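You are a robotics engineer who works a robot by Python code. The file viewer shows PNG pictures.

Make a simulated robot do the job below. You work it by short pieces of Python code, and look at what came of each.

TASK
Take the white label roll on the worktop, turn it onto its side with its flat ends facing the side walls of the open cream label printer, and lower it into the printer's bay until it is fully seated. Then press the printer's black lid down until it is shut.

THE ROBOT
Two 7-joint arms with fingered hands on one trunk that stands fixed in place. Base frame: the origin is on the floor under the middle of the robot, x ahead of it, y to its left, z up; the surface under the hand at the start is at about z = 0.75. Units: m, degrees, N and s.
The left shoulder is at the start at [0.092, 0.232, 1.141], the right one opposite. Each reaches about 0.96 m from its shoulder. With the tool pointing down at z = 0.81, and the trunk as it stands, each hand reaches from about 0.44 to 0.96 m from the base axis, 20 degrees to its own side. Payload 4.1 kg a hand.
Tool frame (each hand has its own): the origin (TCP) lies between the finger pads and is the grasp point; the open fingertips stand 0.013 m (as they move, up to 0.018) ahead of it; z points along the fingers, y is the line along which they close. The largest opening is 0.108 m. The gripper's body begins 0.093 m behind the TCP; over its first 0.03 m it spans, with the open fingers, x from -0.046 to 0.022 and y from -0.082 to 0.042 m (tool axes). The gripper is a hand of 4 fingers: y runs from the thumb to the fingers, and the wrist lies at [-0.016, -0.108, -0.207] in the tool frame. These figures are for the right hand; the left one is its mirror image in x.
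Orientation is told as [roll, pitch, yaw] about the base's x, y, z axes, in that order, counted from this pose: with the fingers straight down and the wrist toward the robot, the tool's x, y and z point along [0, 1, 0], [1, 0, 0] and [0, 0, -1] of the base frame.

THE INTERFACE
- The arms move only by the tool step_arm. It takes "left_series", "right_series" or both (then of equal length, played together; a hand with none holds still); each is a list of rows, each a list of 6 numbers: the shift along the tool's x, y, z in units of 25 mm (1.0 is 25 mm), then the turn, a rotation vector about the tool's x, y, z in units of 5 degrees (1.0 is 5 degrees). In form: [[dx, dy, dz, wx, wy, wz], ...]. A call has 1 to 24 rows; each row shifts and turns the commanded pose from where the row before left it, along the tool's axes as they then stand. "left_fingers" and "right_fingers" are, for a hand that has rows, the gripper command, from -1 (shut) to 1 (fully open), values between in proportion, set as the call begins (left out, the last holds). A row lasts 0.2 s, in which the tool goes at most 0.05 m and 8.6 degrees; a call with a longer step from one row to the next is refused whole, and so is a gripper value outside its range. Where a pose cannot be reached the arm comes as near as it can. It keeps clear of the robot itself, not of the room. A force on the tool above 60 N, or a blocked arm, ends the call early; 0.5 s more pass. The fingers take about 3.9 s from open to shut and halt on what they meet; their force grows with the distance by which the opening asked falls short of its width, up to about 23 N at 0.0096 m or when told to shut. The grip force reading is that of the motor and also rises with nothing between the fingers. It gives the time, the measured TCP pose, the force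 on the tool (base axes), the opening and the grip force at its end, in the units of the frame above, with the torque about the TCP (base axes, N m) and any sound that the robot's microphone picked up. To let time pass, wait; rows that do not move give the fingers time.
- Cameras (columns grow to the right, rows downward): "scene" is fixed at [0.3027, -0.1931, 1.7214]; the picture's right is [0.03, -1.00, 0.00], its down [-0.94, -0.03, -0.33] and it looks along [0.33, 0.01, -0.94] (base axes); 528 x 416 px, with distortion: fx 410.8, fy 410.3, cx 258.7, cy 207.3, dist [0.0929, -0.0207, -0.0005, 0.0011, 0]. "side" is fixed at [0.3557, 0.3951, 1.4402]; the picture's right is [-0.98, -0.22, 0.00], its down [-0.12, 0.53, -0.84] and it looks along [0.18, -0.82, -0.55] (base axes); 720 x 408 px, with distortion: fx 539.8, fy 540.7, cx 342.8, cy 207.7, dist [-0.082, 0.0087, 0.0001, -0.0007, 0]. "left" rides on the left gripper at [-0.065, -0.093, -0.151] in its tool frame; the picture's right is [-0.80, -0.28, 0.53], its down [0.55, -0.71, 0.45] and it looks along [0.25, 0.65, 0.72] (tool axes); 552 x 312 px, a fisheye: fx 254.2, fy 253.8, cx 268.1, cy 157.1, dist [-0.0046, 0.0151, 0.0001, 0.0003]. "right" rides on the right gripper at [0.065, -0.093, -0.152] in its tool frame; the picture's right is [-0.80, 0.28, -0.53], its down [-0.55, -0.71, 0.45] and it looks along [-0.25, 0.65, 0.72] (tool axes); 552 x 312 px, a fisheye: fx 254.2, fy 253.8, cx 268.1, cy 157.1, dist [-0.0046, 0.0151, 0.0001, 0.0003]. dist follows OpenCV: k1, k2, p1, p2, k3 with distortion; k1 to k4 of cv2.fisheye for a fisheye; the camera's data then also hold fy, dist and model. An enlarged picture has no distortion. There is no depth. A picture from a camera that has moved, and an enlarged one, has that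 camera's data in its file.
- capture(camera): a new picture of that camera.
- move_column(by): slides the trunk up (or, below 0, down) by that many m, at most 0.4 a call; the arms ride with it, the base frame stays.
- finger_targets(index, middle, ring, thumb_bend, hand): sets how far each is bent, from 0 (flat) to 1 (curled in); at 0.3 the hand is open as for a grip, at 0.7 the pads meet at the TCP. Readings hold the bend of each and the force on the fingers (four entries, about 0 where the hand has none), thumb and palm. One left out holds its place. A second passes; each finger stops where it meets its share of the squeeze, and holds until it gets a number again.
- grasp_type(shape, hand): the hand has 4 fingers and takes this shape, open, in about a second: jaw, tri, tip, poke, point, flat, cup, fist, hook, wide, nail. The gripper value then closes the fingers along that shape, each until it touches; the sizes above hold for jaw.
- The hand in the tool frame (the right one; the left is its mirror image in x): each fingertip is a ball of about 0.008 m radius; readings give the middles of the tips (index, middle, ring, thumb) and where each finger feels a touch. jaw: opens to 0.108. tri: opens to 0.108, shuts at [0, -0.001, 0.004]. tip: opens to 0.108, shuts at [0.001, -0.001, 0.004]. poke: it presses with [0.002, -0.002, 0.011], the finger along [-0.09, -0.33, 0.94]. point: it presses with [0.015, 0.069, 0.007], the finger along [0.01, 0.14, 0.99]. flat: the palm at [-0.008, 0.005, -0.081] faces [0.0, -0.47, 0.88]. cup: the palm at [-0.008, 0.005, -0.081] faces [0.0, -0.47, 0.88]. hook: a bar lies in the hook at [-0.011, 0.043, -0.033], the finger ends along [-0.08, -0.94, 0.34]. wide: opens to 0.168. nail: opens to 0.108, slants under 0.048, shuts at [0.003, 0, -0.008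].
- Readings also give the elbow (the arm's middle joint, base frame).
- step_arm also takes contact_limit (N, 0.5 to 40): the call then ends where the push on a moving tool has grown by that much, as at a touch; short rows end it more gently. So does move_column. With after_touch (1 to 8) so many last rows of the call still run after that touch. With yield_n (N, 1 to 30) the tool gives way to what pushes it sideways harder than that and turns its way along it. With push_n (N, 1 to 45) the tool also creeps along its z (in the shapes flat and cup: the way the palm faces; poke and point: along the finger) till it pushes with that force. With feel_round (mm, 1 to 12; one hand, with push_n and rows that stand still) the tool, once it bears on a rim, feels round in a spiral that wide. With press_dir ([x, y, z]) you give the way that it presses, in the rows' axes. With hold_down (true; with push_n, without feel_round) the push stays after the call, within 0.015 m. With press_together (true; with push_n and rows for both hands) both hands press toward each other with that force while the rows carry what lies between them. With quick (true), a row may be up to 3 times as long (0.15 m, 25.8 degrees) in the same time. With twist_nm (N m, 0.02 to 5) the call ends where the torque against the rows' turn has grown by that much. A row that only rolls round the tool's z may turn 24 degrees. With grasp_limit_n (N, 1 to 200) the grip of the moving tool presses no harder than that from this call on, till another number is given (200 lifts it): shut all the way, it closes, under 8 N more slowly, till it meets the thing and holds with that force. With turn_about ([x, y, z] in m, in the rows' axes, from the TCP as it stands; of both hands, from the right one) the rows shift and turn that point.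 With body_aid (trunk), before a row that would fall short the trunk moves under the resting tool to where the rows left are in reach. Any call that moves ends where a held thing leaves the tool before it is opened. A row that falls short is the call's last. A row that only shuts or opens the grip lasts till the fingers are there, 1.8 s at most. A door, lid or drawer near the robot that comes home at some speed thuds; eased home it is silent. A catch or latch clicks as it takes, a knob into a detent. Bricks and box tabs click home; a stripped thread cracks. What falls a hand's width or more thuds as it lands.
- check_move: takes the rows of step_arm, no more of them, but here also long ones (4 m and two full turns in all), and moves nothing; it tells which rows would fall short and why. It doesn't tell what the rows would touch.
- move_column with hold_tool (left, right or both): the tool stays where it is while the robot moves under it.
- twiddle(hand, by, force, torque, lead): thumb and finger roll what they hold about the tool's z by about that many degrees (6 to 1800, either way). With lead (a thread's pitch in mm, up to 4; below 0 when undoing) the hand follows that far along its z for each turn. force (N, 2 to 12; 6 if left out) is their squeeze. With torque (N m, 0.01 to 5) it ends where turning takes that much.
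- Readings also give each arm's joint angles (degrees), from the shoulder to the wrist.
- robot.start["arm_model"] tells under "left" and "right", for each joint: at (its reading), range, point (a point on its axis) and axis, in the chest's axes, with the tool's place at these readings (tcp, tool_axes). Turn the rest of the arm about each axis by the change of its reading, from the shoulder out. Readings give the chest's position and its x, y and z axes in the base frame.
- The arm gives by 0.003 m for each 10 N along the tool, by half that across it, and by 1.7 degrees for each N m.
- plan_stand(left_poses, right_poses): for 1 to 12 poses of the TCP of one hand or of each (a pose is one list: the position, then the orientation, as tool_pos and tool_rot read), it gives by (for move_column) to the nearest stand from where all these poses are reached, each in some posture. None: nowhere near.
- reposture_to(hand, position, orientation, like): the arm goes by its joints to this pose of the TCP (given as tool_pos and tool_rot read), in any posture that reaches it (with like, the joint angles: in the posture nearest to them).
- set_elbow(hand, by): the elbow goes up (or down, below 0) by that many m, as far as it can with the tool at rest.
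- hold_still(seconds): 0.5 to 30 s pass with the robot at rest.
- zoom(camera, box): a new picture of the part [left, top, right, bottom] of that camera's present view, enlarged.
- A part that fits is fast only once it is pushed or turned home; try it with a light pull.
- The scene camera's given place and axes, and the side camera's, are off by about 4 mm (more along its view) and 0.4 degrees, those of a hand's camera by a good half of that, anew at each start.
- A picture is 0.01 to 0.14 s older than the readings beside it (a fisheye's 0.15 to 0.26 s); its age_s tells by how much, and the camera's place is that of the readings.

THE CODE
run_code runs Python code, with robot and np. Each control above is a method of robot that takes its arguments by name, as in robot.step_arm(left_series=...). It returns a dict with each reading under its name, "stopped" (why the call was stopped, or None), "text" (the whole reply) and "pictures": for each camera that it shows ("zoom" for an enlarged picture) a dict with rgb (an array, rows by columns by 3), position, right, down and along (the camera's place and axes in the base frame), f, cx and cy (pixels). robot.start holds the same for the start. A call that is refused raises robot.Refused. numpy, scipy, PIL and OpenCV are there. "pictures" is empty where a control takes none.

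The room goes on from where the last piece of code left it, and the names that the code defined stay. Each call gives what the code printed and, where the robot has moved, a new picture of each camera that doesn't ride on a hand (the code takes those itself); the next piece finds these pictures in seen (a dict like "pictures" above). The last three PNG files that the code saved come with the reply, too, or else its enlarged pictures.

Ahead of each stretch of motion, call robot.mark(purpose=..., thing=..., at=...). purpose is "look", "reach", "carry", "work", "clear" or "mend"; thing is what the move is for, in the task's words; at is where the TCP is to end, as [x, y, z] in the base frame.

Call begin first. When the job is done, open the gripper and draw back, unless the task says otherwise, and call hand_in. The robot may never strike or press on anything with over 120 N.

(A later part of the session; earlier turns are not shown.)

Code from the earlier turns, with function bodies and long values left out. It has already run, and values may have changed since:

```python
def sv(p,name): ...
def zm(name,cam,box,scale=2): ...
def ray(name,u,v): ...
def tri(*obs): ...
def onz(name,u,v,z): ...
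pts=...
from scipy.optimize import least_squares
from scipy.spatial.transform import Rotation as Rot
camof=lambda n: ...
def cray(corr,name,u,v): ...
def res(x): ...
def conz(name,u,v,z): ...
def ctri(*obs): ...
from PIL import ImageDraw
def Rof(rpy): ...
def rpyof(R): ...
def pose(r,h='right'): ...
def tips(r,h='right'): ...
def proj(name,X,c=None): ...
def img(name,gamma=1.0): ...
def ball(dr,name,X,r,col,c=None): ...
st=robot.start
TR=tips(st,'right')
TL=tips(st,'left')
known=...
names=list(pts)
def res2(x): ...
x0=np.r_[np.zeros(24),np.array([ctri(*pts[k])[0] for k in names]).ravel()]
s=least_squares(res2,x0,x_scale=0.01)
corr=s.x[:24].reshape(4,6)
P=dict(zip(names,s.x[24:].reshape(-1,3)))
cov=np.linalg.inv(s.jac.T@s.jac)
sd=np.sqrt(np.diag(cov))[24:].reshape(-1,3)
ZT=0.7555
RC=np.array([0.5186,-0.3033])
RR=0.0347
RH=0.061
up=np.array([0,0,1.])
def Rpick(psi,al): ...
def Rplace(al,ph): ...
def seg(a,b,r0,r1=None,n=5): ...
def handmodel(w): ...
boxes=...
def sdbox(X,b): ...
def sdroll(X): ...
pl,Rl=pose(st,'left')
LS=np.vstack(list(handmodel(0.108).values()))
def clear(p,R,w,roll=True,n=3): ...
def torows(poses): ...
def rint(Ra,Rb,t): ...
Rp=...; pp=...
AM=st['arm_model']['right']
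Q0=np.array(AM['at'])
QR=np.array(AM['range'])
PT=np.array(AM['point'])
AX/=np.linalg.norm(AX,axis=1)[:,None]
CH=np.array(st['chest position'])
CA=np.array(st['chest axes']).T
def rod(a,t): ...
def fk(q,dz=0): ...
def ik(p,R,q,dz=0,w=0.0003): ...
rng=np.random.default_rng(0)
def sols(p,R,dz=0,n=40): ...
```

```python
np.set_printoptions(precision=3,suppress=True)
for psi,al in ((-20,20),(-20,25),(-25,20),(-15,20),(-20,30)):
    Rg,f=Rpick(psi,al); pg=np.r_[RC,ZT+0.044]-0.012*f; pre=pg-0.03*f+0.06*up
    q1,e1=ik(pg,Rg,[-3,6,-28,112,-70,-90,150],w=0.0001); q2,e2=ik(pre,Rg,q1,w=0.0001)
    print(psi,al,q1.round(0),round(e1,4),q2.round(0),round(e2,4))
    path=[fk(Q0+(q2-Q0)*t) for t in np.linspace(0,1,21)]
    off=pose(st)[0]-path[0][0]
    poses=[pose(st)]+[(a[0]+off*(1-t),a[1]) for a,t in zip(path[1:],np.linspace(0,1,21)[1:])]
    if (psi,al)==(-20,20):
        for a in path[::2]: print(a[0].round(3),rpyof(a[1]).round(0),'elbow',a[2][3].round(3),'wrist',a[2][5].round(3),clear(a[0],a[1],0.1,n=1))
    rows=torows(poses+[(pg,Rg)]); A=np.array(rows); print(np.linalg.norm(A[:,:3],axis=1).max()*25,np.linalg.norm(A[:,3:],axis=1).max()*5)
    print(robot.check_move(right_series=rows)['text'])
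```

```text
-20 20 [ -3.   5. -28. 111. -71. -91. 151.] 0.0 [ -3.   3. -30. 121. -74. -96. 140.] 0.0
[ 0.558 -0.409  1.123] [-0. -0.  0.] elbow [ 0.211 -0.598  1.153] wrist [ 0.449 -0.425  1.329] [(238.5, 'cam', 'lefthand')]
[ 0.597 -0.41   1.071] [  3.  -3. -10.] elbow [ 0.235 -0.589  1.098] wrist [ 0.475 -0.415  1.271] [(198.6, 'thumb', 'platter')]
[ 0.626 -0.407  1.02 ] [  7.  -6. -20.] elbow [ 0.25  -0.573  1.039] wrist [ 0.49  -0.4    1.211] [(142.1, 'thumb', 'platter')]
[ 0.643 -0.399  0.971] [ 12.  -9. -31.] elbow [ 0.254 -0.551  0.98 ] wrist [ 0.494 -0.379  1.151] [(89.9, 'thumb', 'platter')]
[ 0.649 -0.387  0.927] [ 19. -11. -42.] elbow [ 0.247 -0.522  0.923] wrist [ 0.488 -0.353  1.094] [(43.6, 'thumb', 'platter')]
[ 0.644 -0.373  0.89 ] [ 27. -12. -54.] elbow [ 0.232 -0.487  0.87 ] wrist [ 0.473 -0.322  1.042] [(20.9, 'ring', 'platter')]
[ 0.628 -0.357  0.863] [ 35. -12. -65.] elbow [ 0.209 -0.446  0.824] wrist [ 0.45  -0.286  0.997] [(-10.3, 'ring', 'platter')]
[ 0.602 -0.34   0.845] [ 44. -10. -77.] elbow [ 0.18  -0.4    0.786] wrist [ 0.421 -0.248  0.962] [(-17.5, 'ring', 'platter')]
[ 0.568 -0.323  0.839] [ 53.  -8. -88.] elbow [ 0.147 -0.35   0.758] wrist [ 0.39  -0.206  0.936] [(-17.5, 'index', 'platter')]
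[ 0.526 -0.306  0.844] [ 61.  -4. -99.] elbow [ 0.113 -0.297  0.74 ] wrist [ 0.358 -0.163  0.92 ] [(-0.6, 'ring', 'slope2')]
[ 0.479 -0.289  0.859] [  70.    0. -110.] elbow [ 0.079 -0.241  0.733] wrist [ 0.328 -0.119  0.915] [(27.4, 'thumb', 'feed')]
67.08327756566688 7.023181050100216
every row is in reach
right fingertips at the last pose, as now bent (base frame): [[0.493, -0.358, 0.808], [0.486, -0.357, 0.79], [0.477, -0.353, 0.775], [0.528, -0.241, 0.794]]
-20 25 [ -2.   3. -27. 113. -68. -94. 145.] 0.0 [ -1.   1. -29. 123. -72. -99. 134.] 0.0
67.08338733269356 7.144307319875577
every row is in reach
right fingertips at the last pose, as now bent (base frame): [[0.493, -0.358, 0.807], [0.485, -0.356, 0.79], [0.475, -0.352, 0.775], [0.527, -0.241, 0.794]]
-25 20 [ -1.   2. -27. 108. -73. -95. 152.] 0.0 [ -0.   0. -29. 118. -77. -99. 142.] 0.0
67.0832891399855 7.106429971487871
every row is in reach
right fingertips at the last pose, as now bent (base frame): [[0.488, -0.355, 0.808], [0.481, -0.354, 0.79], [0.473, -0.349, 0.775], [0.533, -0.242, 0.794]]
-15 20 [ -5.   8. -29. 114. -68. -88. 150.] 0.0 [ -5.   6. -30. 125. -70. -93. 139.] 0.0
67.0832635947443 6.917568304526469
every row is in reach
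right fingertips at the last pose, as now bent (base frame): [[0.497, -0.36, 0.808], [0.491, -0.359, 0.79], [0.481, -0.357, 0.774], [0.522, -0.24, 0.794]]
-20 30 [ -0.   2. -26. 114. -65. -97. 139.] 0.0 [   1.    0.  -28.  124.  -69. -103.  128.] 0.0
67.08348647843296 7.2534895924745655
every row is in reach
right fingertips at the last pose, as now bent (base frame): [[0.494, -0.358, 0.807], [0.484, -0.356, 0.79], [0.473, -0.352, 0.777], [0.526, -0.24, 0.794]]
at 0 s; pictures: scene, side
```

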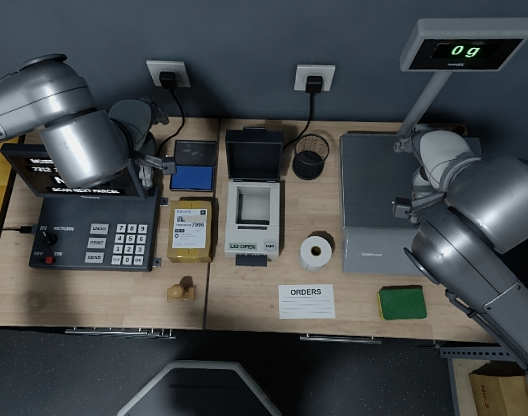

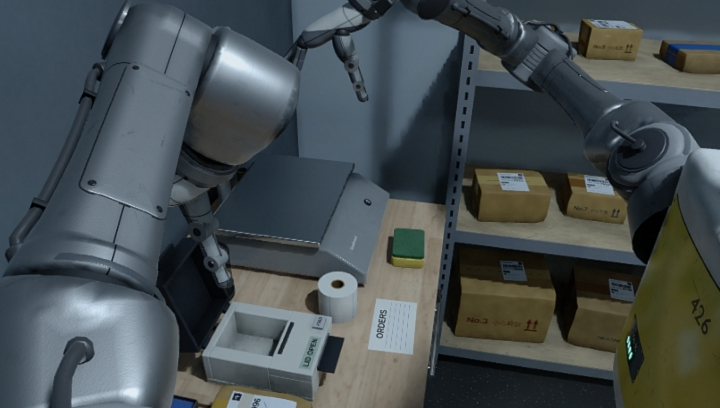

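```python
zm('sW','scene',[370,120,528,370]); zm('dW','side',[330,0,720,280])
_,_,J,A=fk(Q0); off=pose(st)[0]-fk(Q0)[0]; J=J+off
for n in ('sW','dW'):
    im=img(n,0.7); dr=ImageDraw.Draw(im)
    for X,r,c in [(J[5],0.06,'red'),(J[5]-0.067*A[5],0.055,'lime'),(J[5]-0.12*A[5],0.005,'yellow'),(J[4],0.055,'cyan'),(J[3],0.07,'magenta')]:
        ball(dr,n,X,r,c,corr)
    im.save(n+'.png')
for psi,al in ((-20,20),(-20,25),(-20,30)):
    Rg,f=Rpick(psi,al); pg=np.r_[RC,ZT+0.044]-0.012*f
    for q2 in (-5,5,15):
        q1,e1=ik(pg,Rg,[-3,q2,-28-(q2-5),112,-70+(q2-5),-90-(q2-5),150],w=0.0001); _,_,J,A=fk(q1)
        print(al,q1.round(0),'wrist',J[5],'W5',J[5]-0.067*A[5],'ax6',A[5],'J5',J[4],'elbow',J[3])
```

```text
sW {'position': array([ 0.303, -0.193,  1.721]), 'right': array([ 0.035, -0.999,  0.   ]), 'down': array([-0.943, -0.033, -0.332]), 'along': array([ 0.331,  0.011, -0.944]), 'f': 698.3, 'cx': 82.9, 'cy': 146.8, 'age_s': 0.069, 'rgb': (419, 528, 3), 'scale': 2}
dW {'position': array([0.356, 0.395, 1.44 ]), 'right': array([-0.976, -0.217,  0.   ]), 'down': array([-0.119,  0.532, -0.838]), 'along': array([ 0.182, -0.818, -0.545]), 'f': 752.9, 'cx': 158.8, 'cy': 306.1, 'age_s': 0.041, 'rgb': (411, 720, 3), 'scale': 2}
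20 [ -7.  -5. -20. 111. -78. -79. 148.] wrist [ 0.356 -0.129  0.855] W5 [ 0.367 -0.103  0.794] ax6 [-0.159 -0.397  0.904] J5 [ 0.158 -0.16   0.735] elbow [ 0.053 -0.193  0.736]
20 [ -3.   5. -28. 111. -71. -91. 151.] wrist [ 0.356 -0.129  0.855] W5 [ 0.364 -0.104  0.793] ax6 [-0.107 -0.372  0.922] J5 [ 0.172 -0.205  0.732] elbow [ 0.074 -0.255  0.733]
20 [   1.   13.  -35.  112.  -64. -102.  156.] wrist [ 0.356 -0.129  0.855] W5 [ 0.359 -0.107  0.792] ax6 [-0.039 -0.336  0.941] J5 [ 0.191 -0.245  0.738] elbow [ 0.102 -0.31   0.741]
25 [ -6.  -7. -19. 112. -75. -82. 141.] wrist [ 0.362 -0.131  0.872] W5 [ 0.375 -0.1    0.815] ax6 [-0.193 -0.47   0.861] J5 [ 0.168 -0.151  0.742] elbow [ 0.062 -0.182  0.737]
25 [ -2.   3. -27. 113. -68. -93. 145.] wrist [ 0.362 -0.131  0.872] W5 [ 0.37  -0.101  0.813] ax6 [-0.13  -0.444  0.886] J5 [ 0.181 -0.197  0.739] elbow [ 0.082 -0.246  0.733]
25 [   2.   12.  -34.  114.  -62. -104.  150.] wrist [ 0.362 -0.131  0.872] W5 [ 0.365 -0.104  0.811] ax6 [-0.05  -0.408  0.912] J5 [ 0.199 -0.239  0.744] elbow [ 0.109 -0.303  0.74 ]
30 [ -4.  -9. -18. 114. -72. -85. 134.] wrist [ 0.368 -0.133  0.889] W5 [ 0.383 -0.098  0.834] ax6 [-0.227 -0.532  0.816] J5 [ 0.18  -0.144  0.75 ] elbow [ 0.075 -0.173  0.739]
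30 [ -1.   2. -25. 114. -65. -96. 139.] wrist [ 0.368 -0.133  0.889] W5 [ 0.379 -0.099  0.832] ax6 [-0.153 -0.507  0.848] J5 [ 0.192 -0.191  0.746] elbow [ 0.094 -0.238  0.734]
30 [   3.   11.  -33.  115.  -59. -107.  144.] wrist [ 0.368 -0.133  0.889] W5 [ 0.372 -0.102  0.83 ] ax6 [-0.062 -0.472  0.879] J5 [ 0.209 -0.233  0.75 ] elbow [ 0.119 -0.296  0.74 ]
at 0 s; pictures: sW.png, dW.png
```

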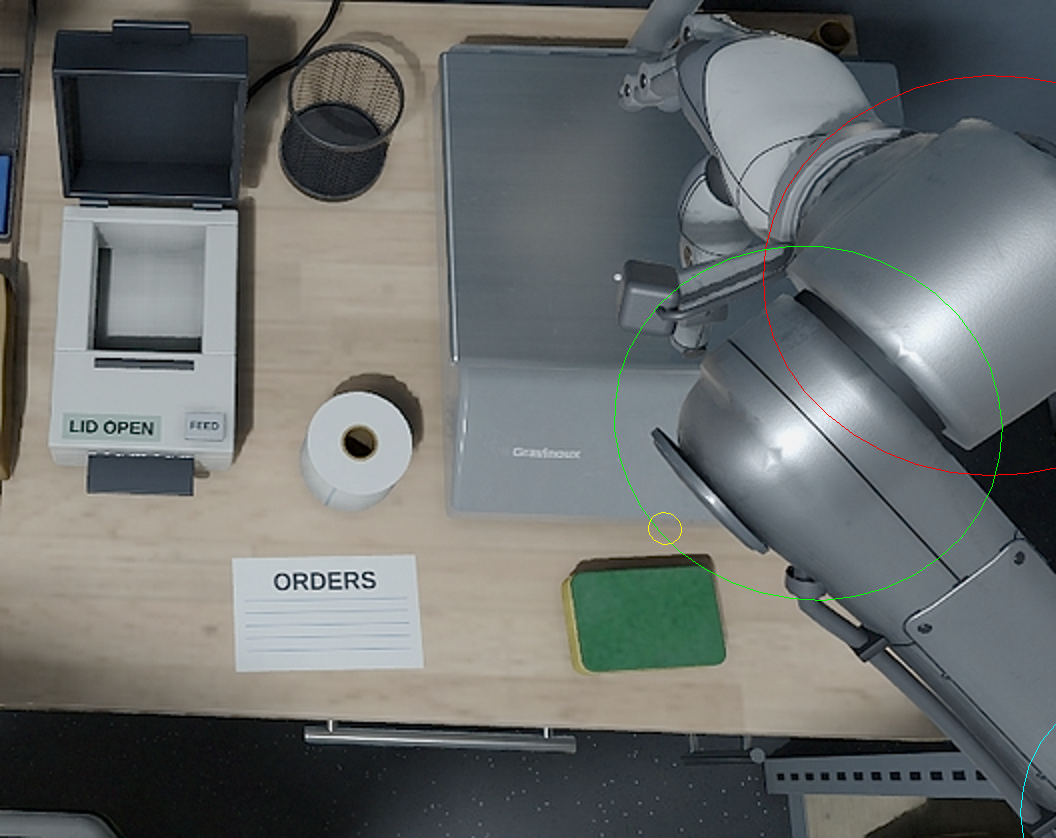

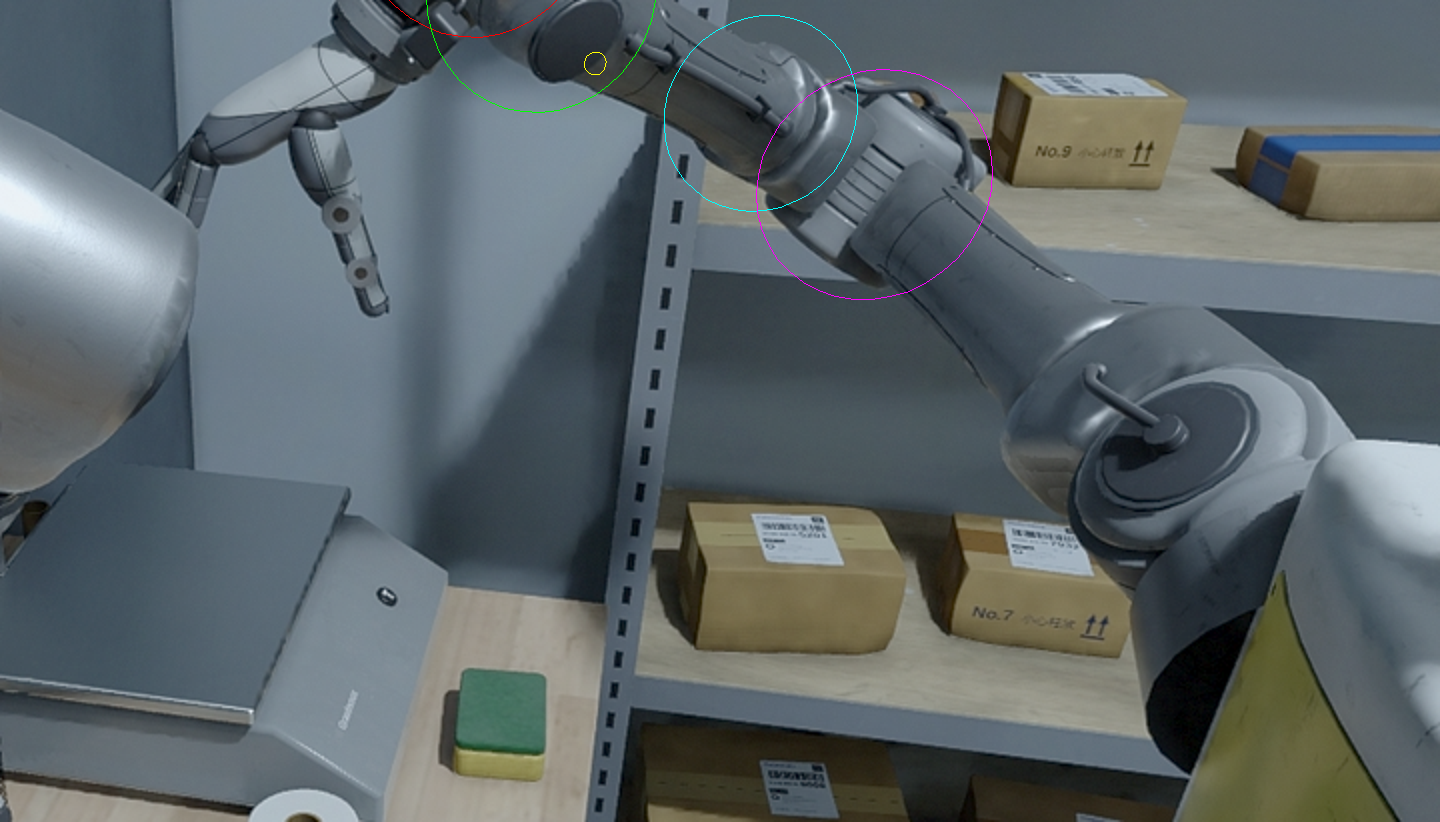

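```python
PSI,AL,BE=-24,26,2
Rg,f=Rpick(PSI,AL); Rg=Rot.from_rotvec(np.radians(BE)*f).as_matrix()@Rg
print('thumb up',(Rg@[0,-1,0])[2])
pg=np.r_[RC,ZT+0.049]-0.016*f; pre=pg-0.022*f+0.055*up
def armclear(q,dz=0):
    _,_,J,A=fk(q,dz); W5=J[5]-0.067*A[5]; a0=J[4]+((J[3]-J[4])@A[4])*A[4]
    S=np.array(seg(W5,a0,0.042,0.052,n=25)+[np.r_[J[3],0.07]])
    out=[(round(float((sdbox(S[:,:3],b)-S[:,3]).min())*1000,1),bn) for bn,b in boxes.items()]
    out.append((round(float((np.linalg.norm(S[:,None,:3]-LS[None,:,:3],axis=2)-S[:,3:4]-LS[None,:,3]).min())*1000,1),'lefthand'))
    return min(out)
def ease(n,a=0.2):
    t=(np.arange(n)+0.5)/n; v=np.minimum(1,np.minimum(t,1-t)/a); return np.cumsum(v)/v.sum()
qg,_=ik(pg,Rg,[-1,3,-28,112,-70,-95,145],w=0.0001); qpre,_=ik(pre,Rg,qg,w=0.0001)
print(qg.round(0),armclear(qg),clear(pg,Rg,0.09,n=6))
p0,Rs=pose(st)
def bez(c,t):
    c=[np.array(x,float) for x in c]
    while len(c)>1: c=[a*(1-t)+b*t for a,b in zip(c[:-1],c[1:])]
    return c[0]
def Rplace2(Rg,f,ph):
    B=np.array([f,np.cross(up,f),up]).T; C=np.array([[0,0,-1.],[-1.,0,0],[0,1.,0]]).T
    return Rot.from_euler('y',-ph,degrees=True).as_matrix()@C@B.T@Rg
Rp=Rplace2(Rg,f,18); print(np.linalg.det(Rp),rpyof(Rp))
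cands={}
for nm,c in {'a':[p0,(0.58,-0.39,1.02),(0.54,-0.33,0.94),pre],'b':[p0,(0.62,-0.40,1.0),(0.57,-0.34,0.93),pre],'c':[p0,(0.66,-0.40,0.98),(0.60,-0.35,0.92),pre]}.items():
    T=ease(24); poses=[(p0,Rs)]+[(bez(c,t),fk(Q0+(qpre-Q0)*t)[1]) for t in T]; poses[-1]=(pre,Rg)
    rows=torows(poses); A=np.array(rows); cands[nm]=rows
    print(nm,np.linalg.norm(A[:,:3],axis=1).max()*25,np.linalg.norm(A[:,3:],axis=1).max()*5,min(clear(p,R,0.095,n=1) for p,R in poses))
    print(robot.check_move(right_series=rows)['text'])
    print(robot.check_move(right_series=torows(poses[::2]+[(pg,Rg),(pg+0.09*up,Rg),(pp+0.08*up,Rp),(pp,Rp)]))['text'])
for t in np.linspace(0,1,6): print(clear(pre*(1-t)+pg*t,Rg,0.09))
```

```text
thumb up 0.034899496702501004
[ -0.   1. -26. 113. -69. -97. 145.] (6.9, 'table') [(8.9, 'index', 'slope1'), (9.9, 'index', 'slope0'), (10.7, 'index', 'roll'), (11.8, 'middle', 'roll'), (12.4, 'thumb', 'roll'), (12.5, 'middle', 'slope0')]
1.0000000000000004 [-25.35  -17.989  -2.103]
a 16.51219557616491 7.426668287204913 [(28.3, 'thumb', 'feed')]
right hand would fall short: row 13, 14, 15, 16, 17, 18, 19 (row 13: joint 4, 6 at its end (1 is at the shoulder); short by 0.009 m and 3.0 degrees; another posture of the arm reaches the last pose; with body_aid the robot looks for a place from which the rows are in reach)
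right fingertips at the last pose, as now bent (base frame): [[0.465, -0.346, 0.865], [0.458, -0.343, 0.848], [0.447, -0.338, 0.834], [0.508, -0.231, 0.856]]
right hand would fall short: row 7, 8, 9, 10, 11, 12, 13, 14, 15 (row 7: joint 4, 6 at its end (1 is at the shoulder); short by 0.024 m and 10.0 degrees; another posture of the arm reaches the last pose; with body_aid the robot looks for a place from which the rows are in reach)
right fingertips at the last pose, as now bent (base frame): [[0.689, -0.141, 0.833], [0.687, -0.158, 0.841], [0.682, -0.173, 0.852], [0.57, -0.15, 0.804]]
b 17.964965473779912 7.426668287204913 [(28.3, 'thumb', 'feed')]
every row is in reach
right fingertips at the last pose, as now bent (base frame): [[0.465, -0.346, 0.865], [0.458, -0.343, 0.848], [0.447, -0.338, 0.833], [0.508, -0.23, 0.856]]
every row is in reach
right fingertips at the last pose, as now bent (base frame): [[0.689, -0.141, 0.833], [0.687, -0.158, 0.841], [0.682, -0.173, 0.852], [0.57, -0.15, 0.804]]
c 20.455102930335272 7.426668287204913 [(28.3, 'thumb', 'feed')]
every row is in reach
right fingertips at the last pose, as now bent (base frame): [[0.466, -0.346, 0.865], [0.458, -0.342, 0.848], [0.448, -0.337, 0.833], [0.508, -0.23, 0.856]]
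every row is in reach
right fingertips at the last pose, as now bent (base frame): [[0.689, -0.141, 0.833], [0.686, -0.158, 0.841], [0.682, -0.173, 0.852], [0.57, -0.15, 0.804]]
[(29.7, 'thumb', 'feed'), (30.9, 'ring', 'roll'), (32.5, 'thumb', 'printer')]
[(23.6, 'thumb', 'feed'), (24.3, 'thumb', 'printer'), (24.4, 'middle', 'roll')]
[(17.7, 'middle', 'roll'), (18.6, 'thumb', 'printer'), (20.8, 'thumb', 'feed')]
[(14.6, 'thumb', 'printer'), (14.7, 'middle', 'roll'), (15.8, 'thumb', 'roll')]
[(11.6, 'index', 'roll'), (13.1, 'middle', 'roll'), (13.6, 'index', 'slope1')]
[(8.9, 'index', 'slope1'), (9.9, 'index', 'slope0'), (10.7, 'index', 'roll')]
at 0 s; pictures: scene, side
```

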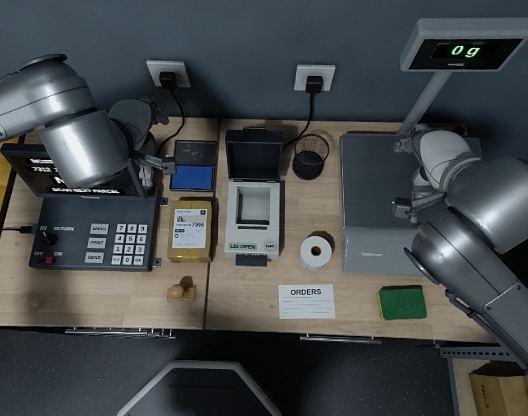

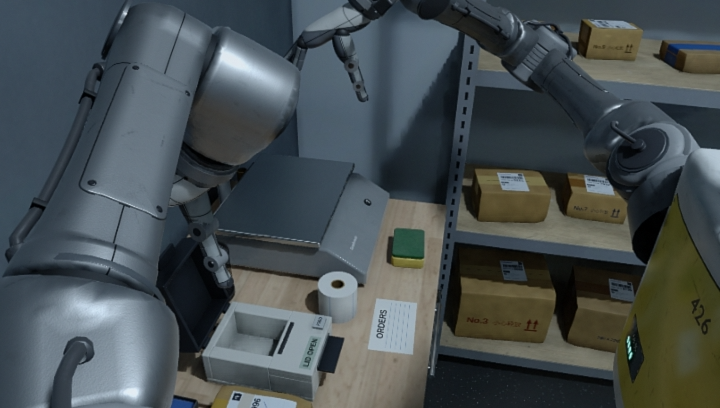

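```python
PSI,AL,BE=-24,28,2
Rg,f=Rpick(PSI,AL); Rg=Rot.from_rotvec(np.radians(BE)*f).as_matrix()@Rg
pg=np.r_[RC,ZT+0.049]-0.016*f; pre=pg-0.022*f+0.055*up
qg,_=ik(pg,Rg,[-1,3,-28,112,-70,-95,145],w=0.0001); qpre,_=ik(pre,Rg,qg,w=0.0001); print(armclear(qg),armclear(qpre))
Rp=Rplace2(Rg,f,18)
c=[p0,(0.635,-0.40,0.995),(0.58,-0.343,0.93),pre]
poses=[(p0,Rs)]+[(bez(c,t),fk(Q0+(qpre-Q0)*t)[1]) for t in ease(24)]; poses[-1]=(pre,Rg)
rows=torows(poses)
t1=robot.check_move(right_series=rows)['text']; t2=robot.check_move(right_series=torows(poses[::2]+[(pg,Rg),(pg+0.09*up,Rg),(pp+0.08*up,Rp),(pp,Rp)]))['text']
print(t1,t2,min(clear(p,R,0.095,n=1) for p,R in poses))
def show(r):
    print('\n'.join(l for l in r['text'].split('\n') if not l.startswith('left_')))
    print('stopped',r['stopped'])
L=lambda v:[float(x) for x in v]
if t1.startswith('every') and t2.startswith('every'):
    robot.mark(purpose='reach',thing='white label roll',at=L(pg))
    r=robot.step_arm(right_series=rows,right_fingers=0.667); show(r); print(pre,rpyof(Rg))
```

```text
(11.2, 'table') (48.7, 'table')
right hand would fall short: row 17, 18, 19, 20, 21, 22, 23 (row 17: joint 4, 6 at its end (1 is at the shoulder); short by 0.016 m and 6.0 degrees; another posture of the arm reaches the last pose; with body_aid the robot looks for a place from which the rows are in reach)
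right fingertips at the last pose, as now bent (base frame): [[0.466, -0.346, 0.865], [0.458, -0.343, 0.848], [0.447, -0.337, 0.834], [0.508, -0.23, 0.856]] every row is in reach
right fingertips at the last pose, as now bent (base frame): [[0.689, -0.142, 0.833], [0.686, -0.158, 0.842], [0.682, -0.172, 0.853], [0.57, -0.15, 0.804]] [(28.3, 'thumb', 'feed')]
at 0 s; pictures: scene, side
```

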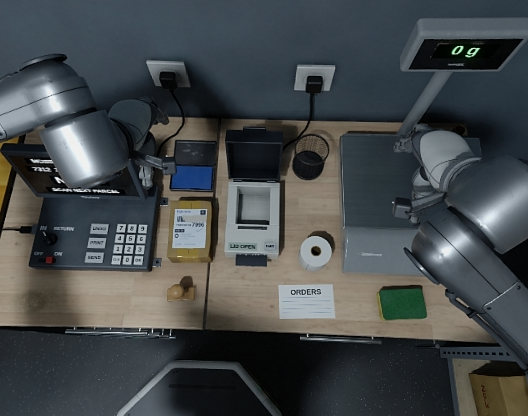

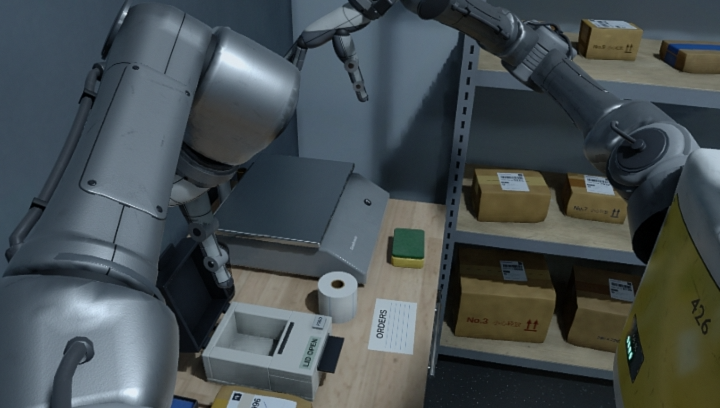

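```python
def simq(poses,q):
    out=[]
    for p,R in poses[1:]:
        q,e=ik(p,R,q,w=0.0003); out.append(q)
    return np.array(out)
rg=rpyof(Rg)
def mk(c,kr,ky,pit):
    ps=[(p0,Rs)]
    for t in ease(24):
        e=np.array([rg[0]*(t+kr*t*(1-t)),rg[1]*t+pit*4*t*(1-t),rg[2]*(t+ky*t*(1-t))]); ps.append((bez(c,t),Rof(e)))
    return ps
CS={'b':[p0,(0.62,-0.40,1.0),(0.57,-0.34,0.93),pre],'c':[p0,(0.66,-0.40,0.98),(0.60,-0.35,0.92),pre],'d':[p0,(0.64,-0.35,0.97),(0.57,-0.30,0.905),pre],'e':[p0,(0.62,-0.41,0.96),(0.56,-0.35,0.905),pre]}
resl=[]
for nm,c in CS.items():
    for kr,ky,pit in [(0,0,0),(0,0,-12),(-0.3,0,-12),(0,-0.3,-12),(0,0,-22),(0,-0.3,-22),(0.3,-0.3,-12)]:
        ps=mk(c,kr,ky,pit); rows=torows(ps); A=np.array(rows); Q=simq(ps,Q0)
        t=robot.check_move(right_series=rows)['text'].split('\n')[0][:75]
        print(nm,kr,ky,pit,'rot',round(np.linalg.norm(A[:,3:],axis=1).max()*5,1),'q4max',Q[:,3].max().round(),'q6min',Q[:,5].min().round(),Q[-1].round(),min(clear(p,R,0.095,n=1) for p,R in ps),t)
```

```text
b 0 0 0 rot 6.8 q4max 144.0 q6min -115.0 [   7.    8.  -34.  122.  -65. -115.  138.] [(28.3, 'thumb', 'feed')] right hand would fall short: row 16, 17, 18, 19, 20, 21, 22, 23 (row 16: jo
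b 0 0 -12 rot 6.8 q4max 144.0 q6min -115.0 [   7.    8.  -34.  122.  -65. -115.  138.] [(28.3, 'thumb', 'feed')] every row is in reach
b -0.3 0 -12 rot 7.0 q4max 144.0 q6min -115.0 [   7.    8.  -34.  122.  -65. -115.  138.] [(28.3, 'thumb', 'feed')] right hand would fall short: row 16, 17, 18, 19, 20, 21, 22, 23 (row 16: jo
b 0 -0.3 -12 rot 7.8 q4max 142.0 q6min -115.0 [   7.    8.  -34.  122.  -65. -115.  138.] [(28.3, 'thumb', 'feed')] every row is in reach
b 0 0 -22 rot 7.0 q4max 140.0 q6min -115.0 [   7.    8.  -34.  122.  -65. -115.  138.] [(28.3, 'thumb', 'feed')] every row is in reach
b 0 -0.3 -22 rot 8.0 q4max 140.0 q6min -115.0 [   7.    8.  -34.  122.  -65. -115.  138.] [(28.3, 'thumb', 'feed')] every row is in reach
b 0.3 -0.3 -12 rot 7.6 q4max 141.0 q6min -115.0 [   7.    8.  -34.  122.  -65. -115.  138.] [(28.3, 'thumb', 'feed')] every row is in reach
c 0 0 0 rot 6.8 q4max 138.0 q6min -115.0 [   7.    8.  -34.  122.  -65. -115.  138.] [(23.0, 'ring', 'platter')] every row is in reach
c 0 0 -12 rot 6.8 q4max 136.0 q6min -115.0 [   7.    8.  -34.  122.  -65. -115.  138.] [(28.3, 'thumb', 'feed')] every row is in reach
c -0.3 0 -12 rot 7.0 q4max 141.0 q6min -115.0 [   7.    8.  -34.  122.  -65. -115.  138.] [(28.3, 'thumb', 'feed')] right hand would fall short: row 17, 18, 19, 20, 21, 22, 23 (row 17: joint 
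c 0 -0.3 -12 rot 7.8 q4max 137.0 q6min -115.0 [   7.    8.  -34.  122.  -65. -115.  138.] [(25.6, 'ring', 'platter')] every row is in reach
c 0 0 -22 rot 7.0 q4max 135.0 q6min -115.0 [   7.    8.  -34.  122.  -65. -115.  138.] [(28.3, 'thumb', 'feed')] every row is in reach
c 0 -0.3 -22 rot 8.0 q4max 135.0 q6min -115.0 [   7.    8.  -34.  122.  -65. -115.  138.] [(28.3, 'thumb', 'feed')] every row is in reach
c 0.3 -0.3 -12 rot 7.6 q4max 137.0 q6min -115.0 [   7.    8.  -34.  122.  -65. -115.  138.] [(24.1, 'ring', 'platter')] every row is in reach
d 0 0 0 rot 6.8 q4max 144.0 q6min -115.0 [   7.    8.  -34.  122.  -65. -115.  138.] [(24.9, 'ring', 'platter')] right hand would fall short: row 17, 18, 19, 20, 21, 22, 23 (row 17: joint 
d 0 0 -12 rot 6.8 q4max 139.0 q6min -115.0 [   7.    8.  -34.  122.  -65. -115.  138.] [(28.3, 'thumb', 'feed')] every row is in reach
d -0.3 0 -12 rot 7.0 q4max 143.0 q6min -115.0 [   7.    8.  -34.  122.  -65. -115.  138.] [(28.3, 'thumb', 'feed')] right hand would fall short: row 16, 17, 18, 19, 20, 21, 22, 23 (row 16: jo
d 0 -0.3 -12 rot 7.8 q4max 140.0 q6min -115.0 [   7.    8.  -34.  122.  -65. -115.  138.] [(28.3, 'middle', 'platter')] every row is in reach
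d 0 0 -22 rot 7.0 q4max 139.0 q6min -115.0 [   7.    8.  -34.  122.  -65. -115.  138.] [(28.3, 'thumb', 'feed')] every row is in reach
d 0 -0.3 -22 rot 8.0 q4max 139.0 q6min -115.0 [   7.    8.  -34.  122.  -65. -115.  138.] [(28.3, 'thumb', 'feed')] every row is in reach
d 0.3 -0.3 -12 rot 7.6 q4max 140.0 q6min -115.0 [   7.    8.  -34.  122.  -65. -115.  138.] [(27.0, 'ring', 'platter')] every row is in reach
e 0 0 0 rot 6.8 q4max 141.0 q6min -115.0 [   7.    8.  -34.  122.  -65. -115.  138.] [(27.0, 'middle', 'platter')] every row is in reach
e 0 0 -12 rot 6.8 q4max 140.0 q6min -115.0 [   7.    8.  -34.  122.  -65. -115.  138.] [(28.3, 'thumb', 'feed')] every row is in reach
e -0.3 0 -12 rot 7.0 q4max 144.0 q6min -115.0 [   7.    8.  -34.  122.  -65. -115.  138.] [(28.3, 'thumb', 'feed')] every row is in reach
e 0 -0.3 -12 rot 7.8 q4max 140.0 q6min -115.0 [   7.    8.  -34.  122.  -65. -115.  138.] [(28.3, 'thumb', 'feed')] every row is in reach
e 0 0 -22 rot 7.0 q4max 139.0 q6min -115.0 [   7.    8.  -34.  122.  -65. -115.  138.] [(28.3, 'thumb', 'feed')] every row is in reach
e 0 -0.3 -22 rot 8.0 q4max 139.0 q6min -115.0 [   7.    8.  -34.  122.  -65. -115.  138.] [(28.3, 'thumb', 'feed')] every row is in reach
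e 0.3 -0.3 -12 rot 7.6 q4max 140.0 q6min -115.0 [   7.    8.  -34.  122.  -65. -115.  138.] [(28.3, 'thumb', 'feed')] every row is in reach
at 0 s; pictures: scene, side
```

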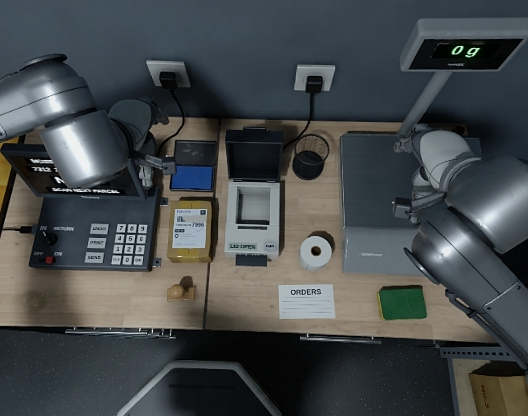

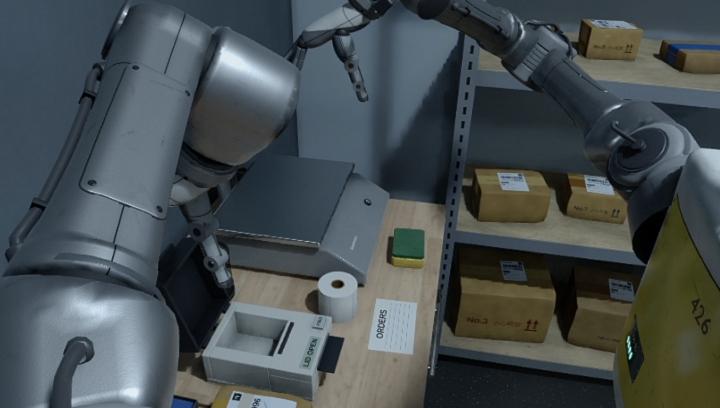

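```python
c=[p0,(0.645,-0.40,0.975),(0.585,-0.346,0.918),pre]
poses=mk(c,0.05,-0.1,-16); rows=torows(poses)
t1=robot.check_move(right_series=rows)['text']; t2=robot.check_move(right_series=torows(poses[::2]+[(pg,Rg),(pg+0.09*up,Rg),(pp+0.08*up,Rp),(pp,Rp)]))['text']
Q=simq(poses,Q0)
print(t1,t2,min(clear(p,R,0.095,n=1) for p,R in poses),min(armclear(q) for q in Q))
if t1.startswith('every') and t2.startswith('every'):
    robot.mark(purpose='reach',thing='white label roll',at=L(pg))
    r=robot.step_arm(right_series=rows,right_fingers=0.667); show(r); print(pre,rpyof(Rg))
```

```text
every row is in reach
right fingertips at the last pose, as now bent (base frame): [[0.466, -0.346, 0.865], [0.458, -0.342, 0.848], [0.447, -0.337, 0.834], [0.508, -0.23, 0.856]] every row is in reach
right fingertips at the last pose, as now bent (base frame): [[0.689, -0.142, 0.833], [0.686, -0.158, 0.842], [0.682, -0.172, 0.853], [0.57, -0.15, 0.804]] [(28.3, 'thumb', 'feed')] (43.6, 'table')
time: 5.8
right_tool_pos: [0.4843, -0.2873, 0.8613]
right_tool_rot: [61.9, 1.9, -114.0]
right_ft_force: [0.1, -0.3, 0.0]
right_torque: [0.01, -0.02, 0.01]
right_width: 0.089
right_gripper_force: 0.0
right_shape: jaw
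right_bend: [0.37, 0.37, 0.36, 0.37]
right_finger forces: [0.0, 0.1, 0.0, 0.0, 0.1, 0.0]
right_fingertips: [[0.0091, 0.0527, 0.004], [-0.0101, 0.0529, 0.004], [-0.0283, 0.0545, 0.0004], [-0.0057, -0.0525, 0.0029]]
right_joint angles: [4.4, 2.5, -30.0, 121.9, -69.2, -108.9, 134.1]
right_elbow: [0.1255, -0.2384, 0.7376]
right joints allow a turn about the tool's z of: [20.0, -190.0]
trunk travel left (down, up): [-0.624, 0.316]
chest position: [0.0034, 0.0006, 1.1181]
chest axes: [[1.0, 0.0, -0.0035], [0.0, 1.0, 0.0], [0.0035, 0.0, 1.0]]
stopped None
[ 0.484 -0.288  0.86 ] [  62.    2. -114.]
at 6 s; pictures: scene, side
```

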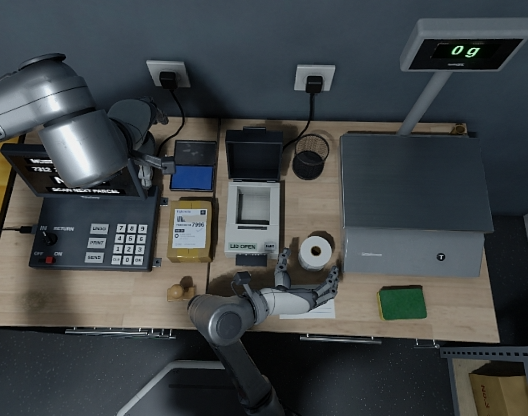

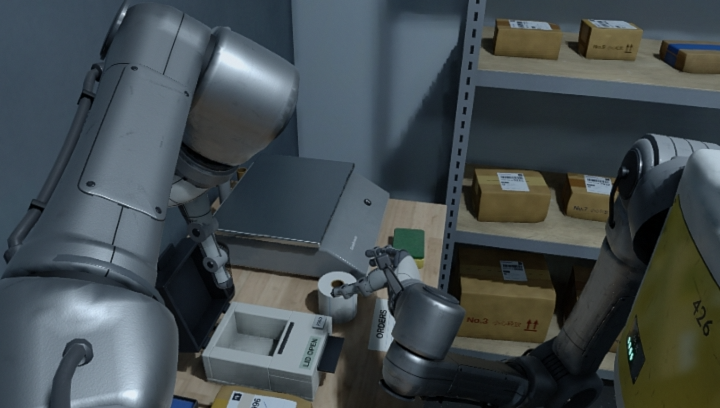

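```python
r1=r
zm('sG','scene',[255,225,355,320]); zm('dG','side',[305,235,435,330]); zm('rG','right',[130,90,350,312])
def circ(dr,n,c,ax,rad,col,cc):
    ax=np.array(ax,float); a=np.cross(ax,[0.3,0.5,0.8]);a/=np.linalg.norm(a);b=np.cross(ax,a); t=np.linspace(0,2*np.pi,60)
    dr.line([tuple(x) for x in proj(n,np.array(c)+rad*(np.outer(np.cos(t),a)+np.outer(np.sin(t),b)),cc)],fill=col)
def corr_at(r):
    c=corr.copy(); D=pose(r)[1]@pose(st)[1].T; c[3,:3]=D@corr[3,:3]; c[3,3:]=D@corr[3,3:]; return c
for n in ['sG','dG','rG']:
    im=img(n,0.7); dr=ImageDraw.Draw(im); cc=corr_at(r)
    for X in tips(r): ball(dr,n,X,0.008,'lime',cc)
    circ(dr,n,np.r_[RC,ZT+RH],up,RR,'red',cc); circ(dr,n,np.r_[RC,ZT+RH],up,0.012,'red',cc); circ(dr,n,np.r_[RC,ZT],up,RR,'orange',cc)
    im.save(n+'.png')
```

```text
sG {'position': array([ 0.303, -0.193,  1.721]), 'right': array([ 0.035, -0.999,  0.   ]), 'down': array([-0.943, -0.033, -0.332]), 'along': array([ 0.331,  0.011, -0.944]), 'f': 1819.4, 'cx': 59.9, 'cy': -78.3, 'age_s': 0.055, 'rgb': (419, 528, 3), 'scale': 2}
dG {'position': array([0.356, 0.395, 1.44 ]), 'right': array([-0.976, -0.217,  0.   ]), 'down': array([-0.119,  0.532, -0.838]), 'along': array([ 0.182, -0.818, -0.545]), 'f': 2322.4, 'cx': 241.9, 'cy': -117.5, 'age_s': 0.094, 'rgb': (411, 720, 3), 'scale': 2}
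rG {'position': array([ 0.426, -0.163,  0.992]), 'right': array([-0.88 ,  0.099, -0.465]), 'down': array([ 0.423,  0.609, -0.671]), 'along': array([ 0.217, -0.787, -0.578]), 'f': 505.1, 'cx': 356.4, 'cy': 152.3, 'age_s': 0.162, 'rgb': (552, 552, 3), 'scale': 2}
at 6 s; pictures: sG.png, dG.png, rG.png
```

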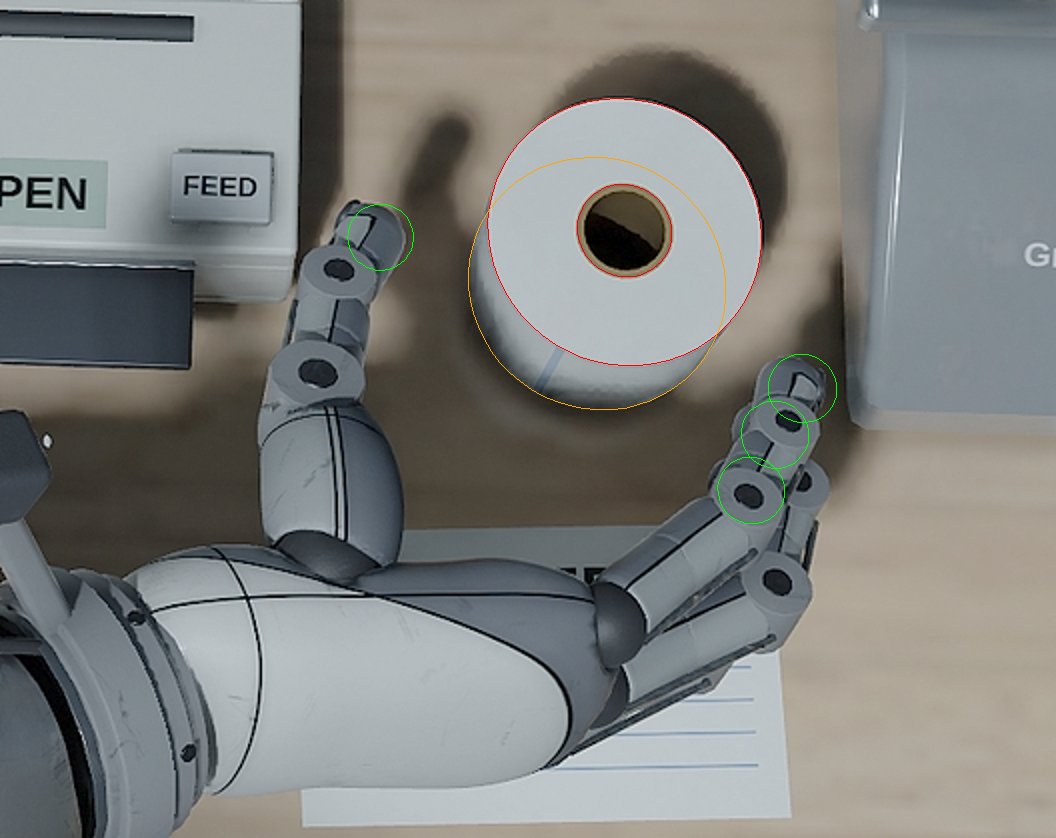

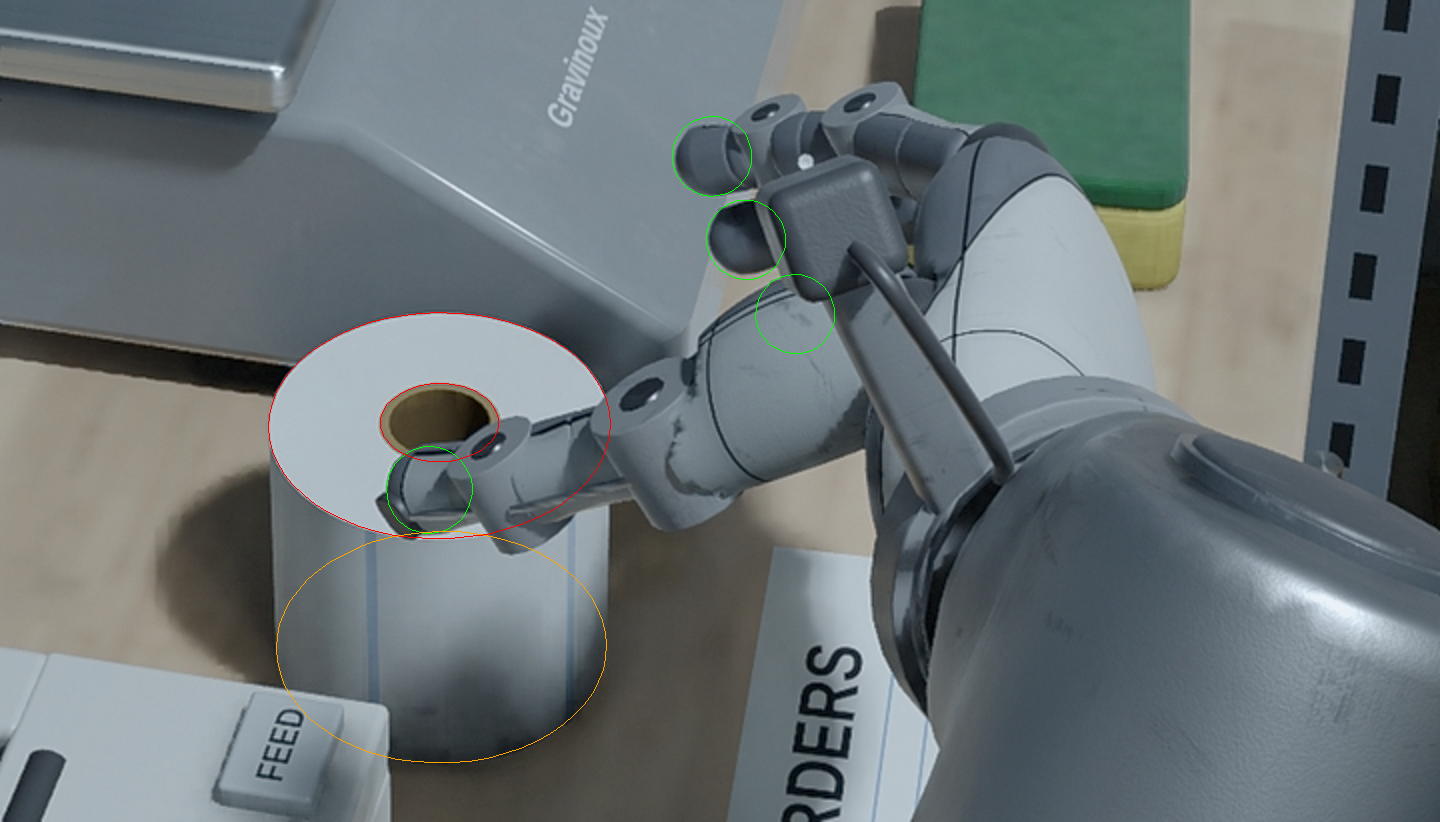

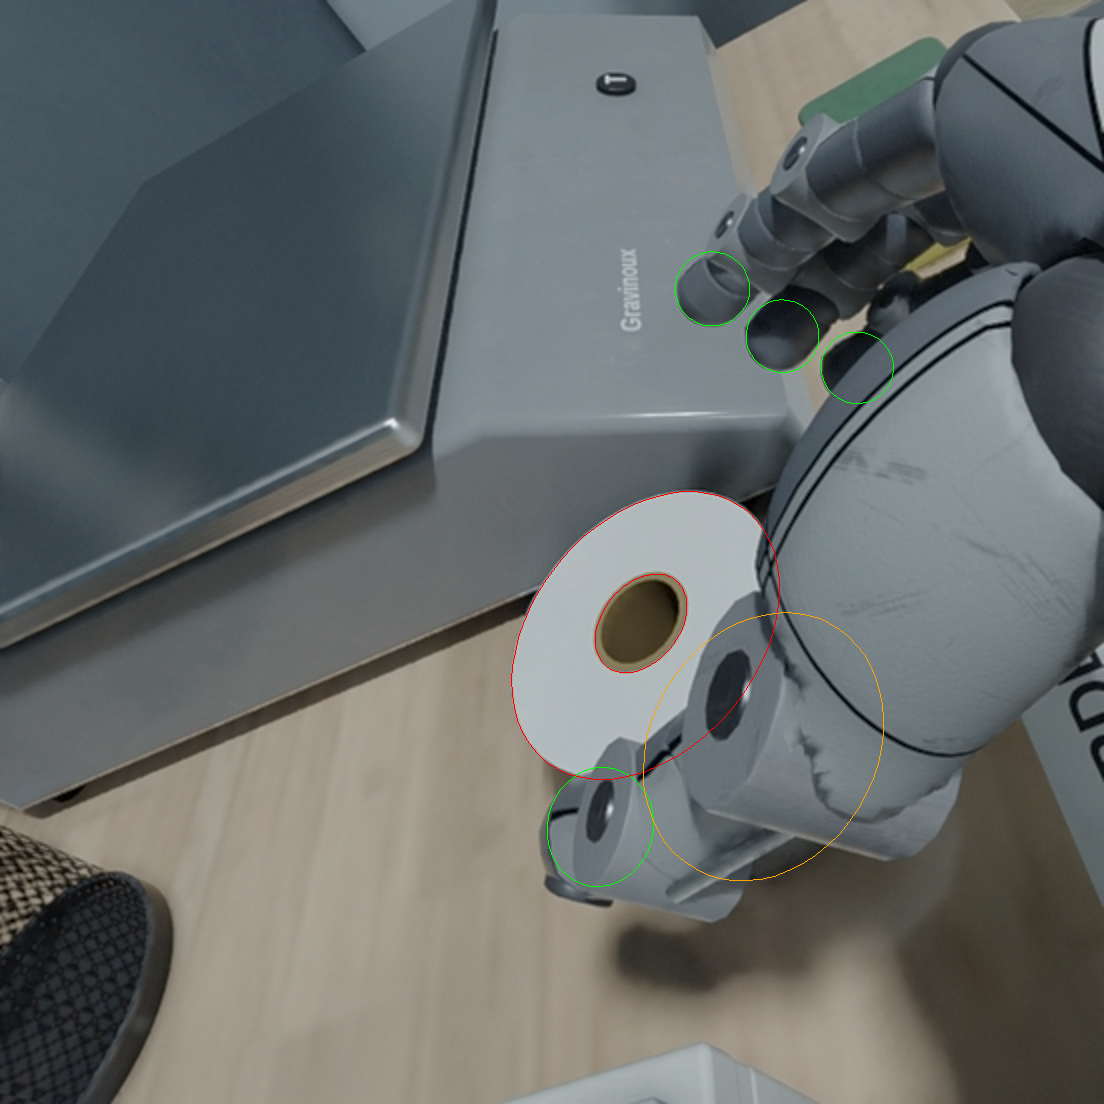

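```python
CAMR={'rG':pose(r1)[1]@pose(st)[1].T}
def cray(corr,name,u,v):
    o,d=ray(name,u,v); c=corr[camof(name)]; D=CAMR.get(name,np.eye(3))
    return o+D@c[:3],Rot.from_rotvec(D@c[3:]).apply(d)
T1=tips(r1)
known+=[(T1[3],('sG',371,236)),(T1[0],('sG',791,388)),(T1[0],('dG',713,156)),(T1[1],('dG',746,237)),(T1[3],('dG',429,487)),(T1[0],('rG',712,289)),(T1[1],('rG',782,336)),(T1[3],('rG',593,832))]*2
pts['roll'].append(('rG',641,623)); pts['T'].append(('rG',616,81))
s=least_squares(res2,s.x,x_scale=0.01); corr=s.x[:24].reshape(4,6); print(s.cost)
P=dict(zip(names,s.x[24:].reshape(-1,3))); np.set_printoptions(precision=4)
for k in P: print(k,P[k])
RC=P['roll'][:2]; ZT=P['cardBR'][2]-0.0002; RH=P['roll'][2]-ZT; zt=P['roll'][2]
RR=np.linalg.norm(conz('dR',396,270,zt)-conz('dR',869,270,zt))/2; print(RC,ZT,RH,RR)
pg=np.r_[RC,ZT+0.049]-0.011*f
print(clear(pg,Rg,0.089,n=5),armclear(ik(pg,Rg,r['right_joint angles'])[0]))
def line(r,p1,R1,n,a=0.25):
    pa,Ra=pose(r); return torows([(pa,Ra)]+[(pa+(p1-pa)*t,rint(Ra,R1,t)) for t in ease(n,a)])
robot.mark(purpose='reach',thing='white label roll',at=L(pg))
r=robot.step_arm(right_series=line(r,pg,Rg,10),contact_limit=6); show(r); print(pg)
```

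```text
33.37732459385692
bayBL [ 0.6715 -0.1211  0.8152]
bayBR [ 0.6704 -0.1993  0.8163]
bayFL [ 0.5769 -0.1206  0.817 ]
bayFR [ 0.5764 -0.1988  0.8164]
oFL [ 0.5101 -0.0994  0.8166]
oFR [ 0.5099 -0.222   0.8155]
oBL [ 0.6818 -0.099   0.8167]
oBR [ 0.6823 -0.2216  0.8155]
floorBR [ 0.6698 -0.1979  0.767 ]
roll [ 0.519  -0.3052  0.8142]
cardBR [ 0.4554 -0.3503  0.7528]
lidTL [ 0.7197 -0.0997  0.9436]
lidBL [ 0.6859 -0.0992  0.8234]
lidBR [ 0.6868 -0.2216  0.8218]
trayL [ 0.4826 -0.1246  0.8002]
trayR [ 0.4827 -0.1957  0.8011]
seamR [ 0.5765 -0.2217  0.8161]
T [ 0.5153 -0.5775  0.8177]
cardBL [ 0.4491 -0.2246  0.753 ]
cardFL [ 0.3734 -0.2281  0.7528]
cardFR [ 0.3804 -0.3536  0.7528]
[ 0.519  -0.3052] 0.7525608995684943 0.061607076743432576 0.03472571674352136
[(5.0, 'index', 'slope1'), (5.5, 'index', 'slope0'), (8.8, 'index', 'roll'), (9.2, 'middle', 'slope0'), (10.0, 'middle', 'slope1')] (6.5, 'table')
time: 9.1
right_tool_pos: [0.509, -0.3007, 0.8018]
right_tool_rot: [61.9, 1.9, -114.0]
right_ft_force: [-0.3, 0.2, -0.2]
right_torque: [0.0, -0.02, 0.0]
right_width: 0.089
right_gripper_force: 0.0
right_shape: jaw
right_bend: [0.37, 0.37, 0.36, 0.37]
right_finger forces: [0.0, 0.0, 0.1, 0.1, 0.0, 0.1]
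right_fingertips: [[0.0091, 0.0527, 0.004], [-0.0101, 0.0529, 0.004], [-0.0283, 0.0545, 0.0004], [-0.0057, -0.0525, 0.0029]]
right_joint angles: [1.5, 4.3, -28.1, 113.3, -64.9, -102.2, 144.6]
right_elbow: [0.109, -0.2547, 0.7376]
right joints allow a turn about the tool's z of: [30.0, -360.0]
trunk travel left (down, up): [-0.624, 0.316]
chest position: [0.004, -0.0007, 1.1168]
chest axes: [[1.0, 0.0, -0.0035], [0.0, 1.0, 0.0001], [0.0035, -0.0001, 1.0]]
stopped None
[ 0.509  -0.3007  0.8016]
at 9 s; pictures: scene, side
```

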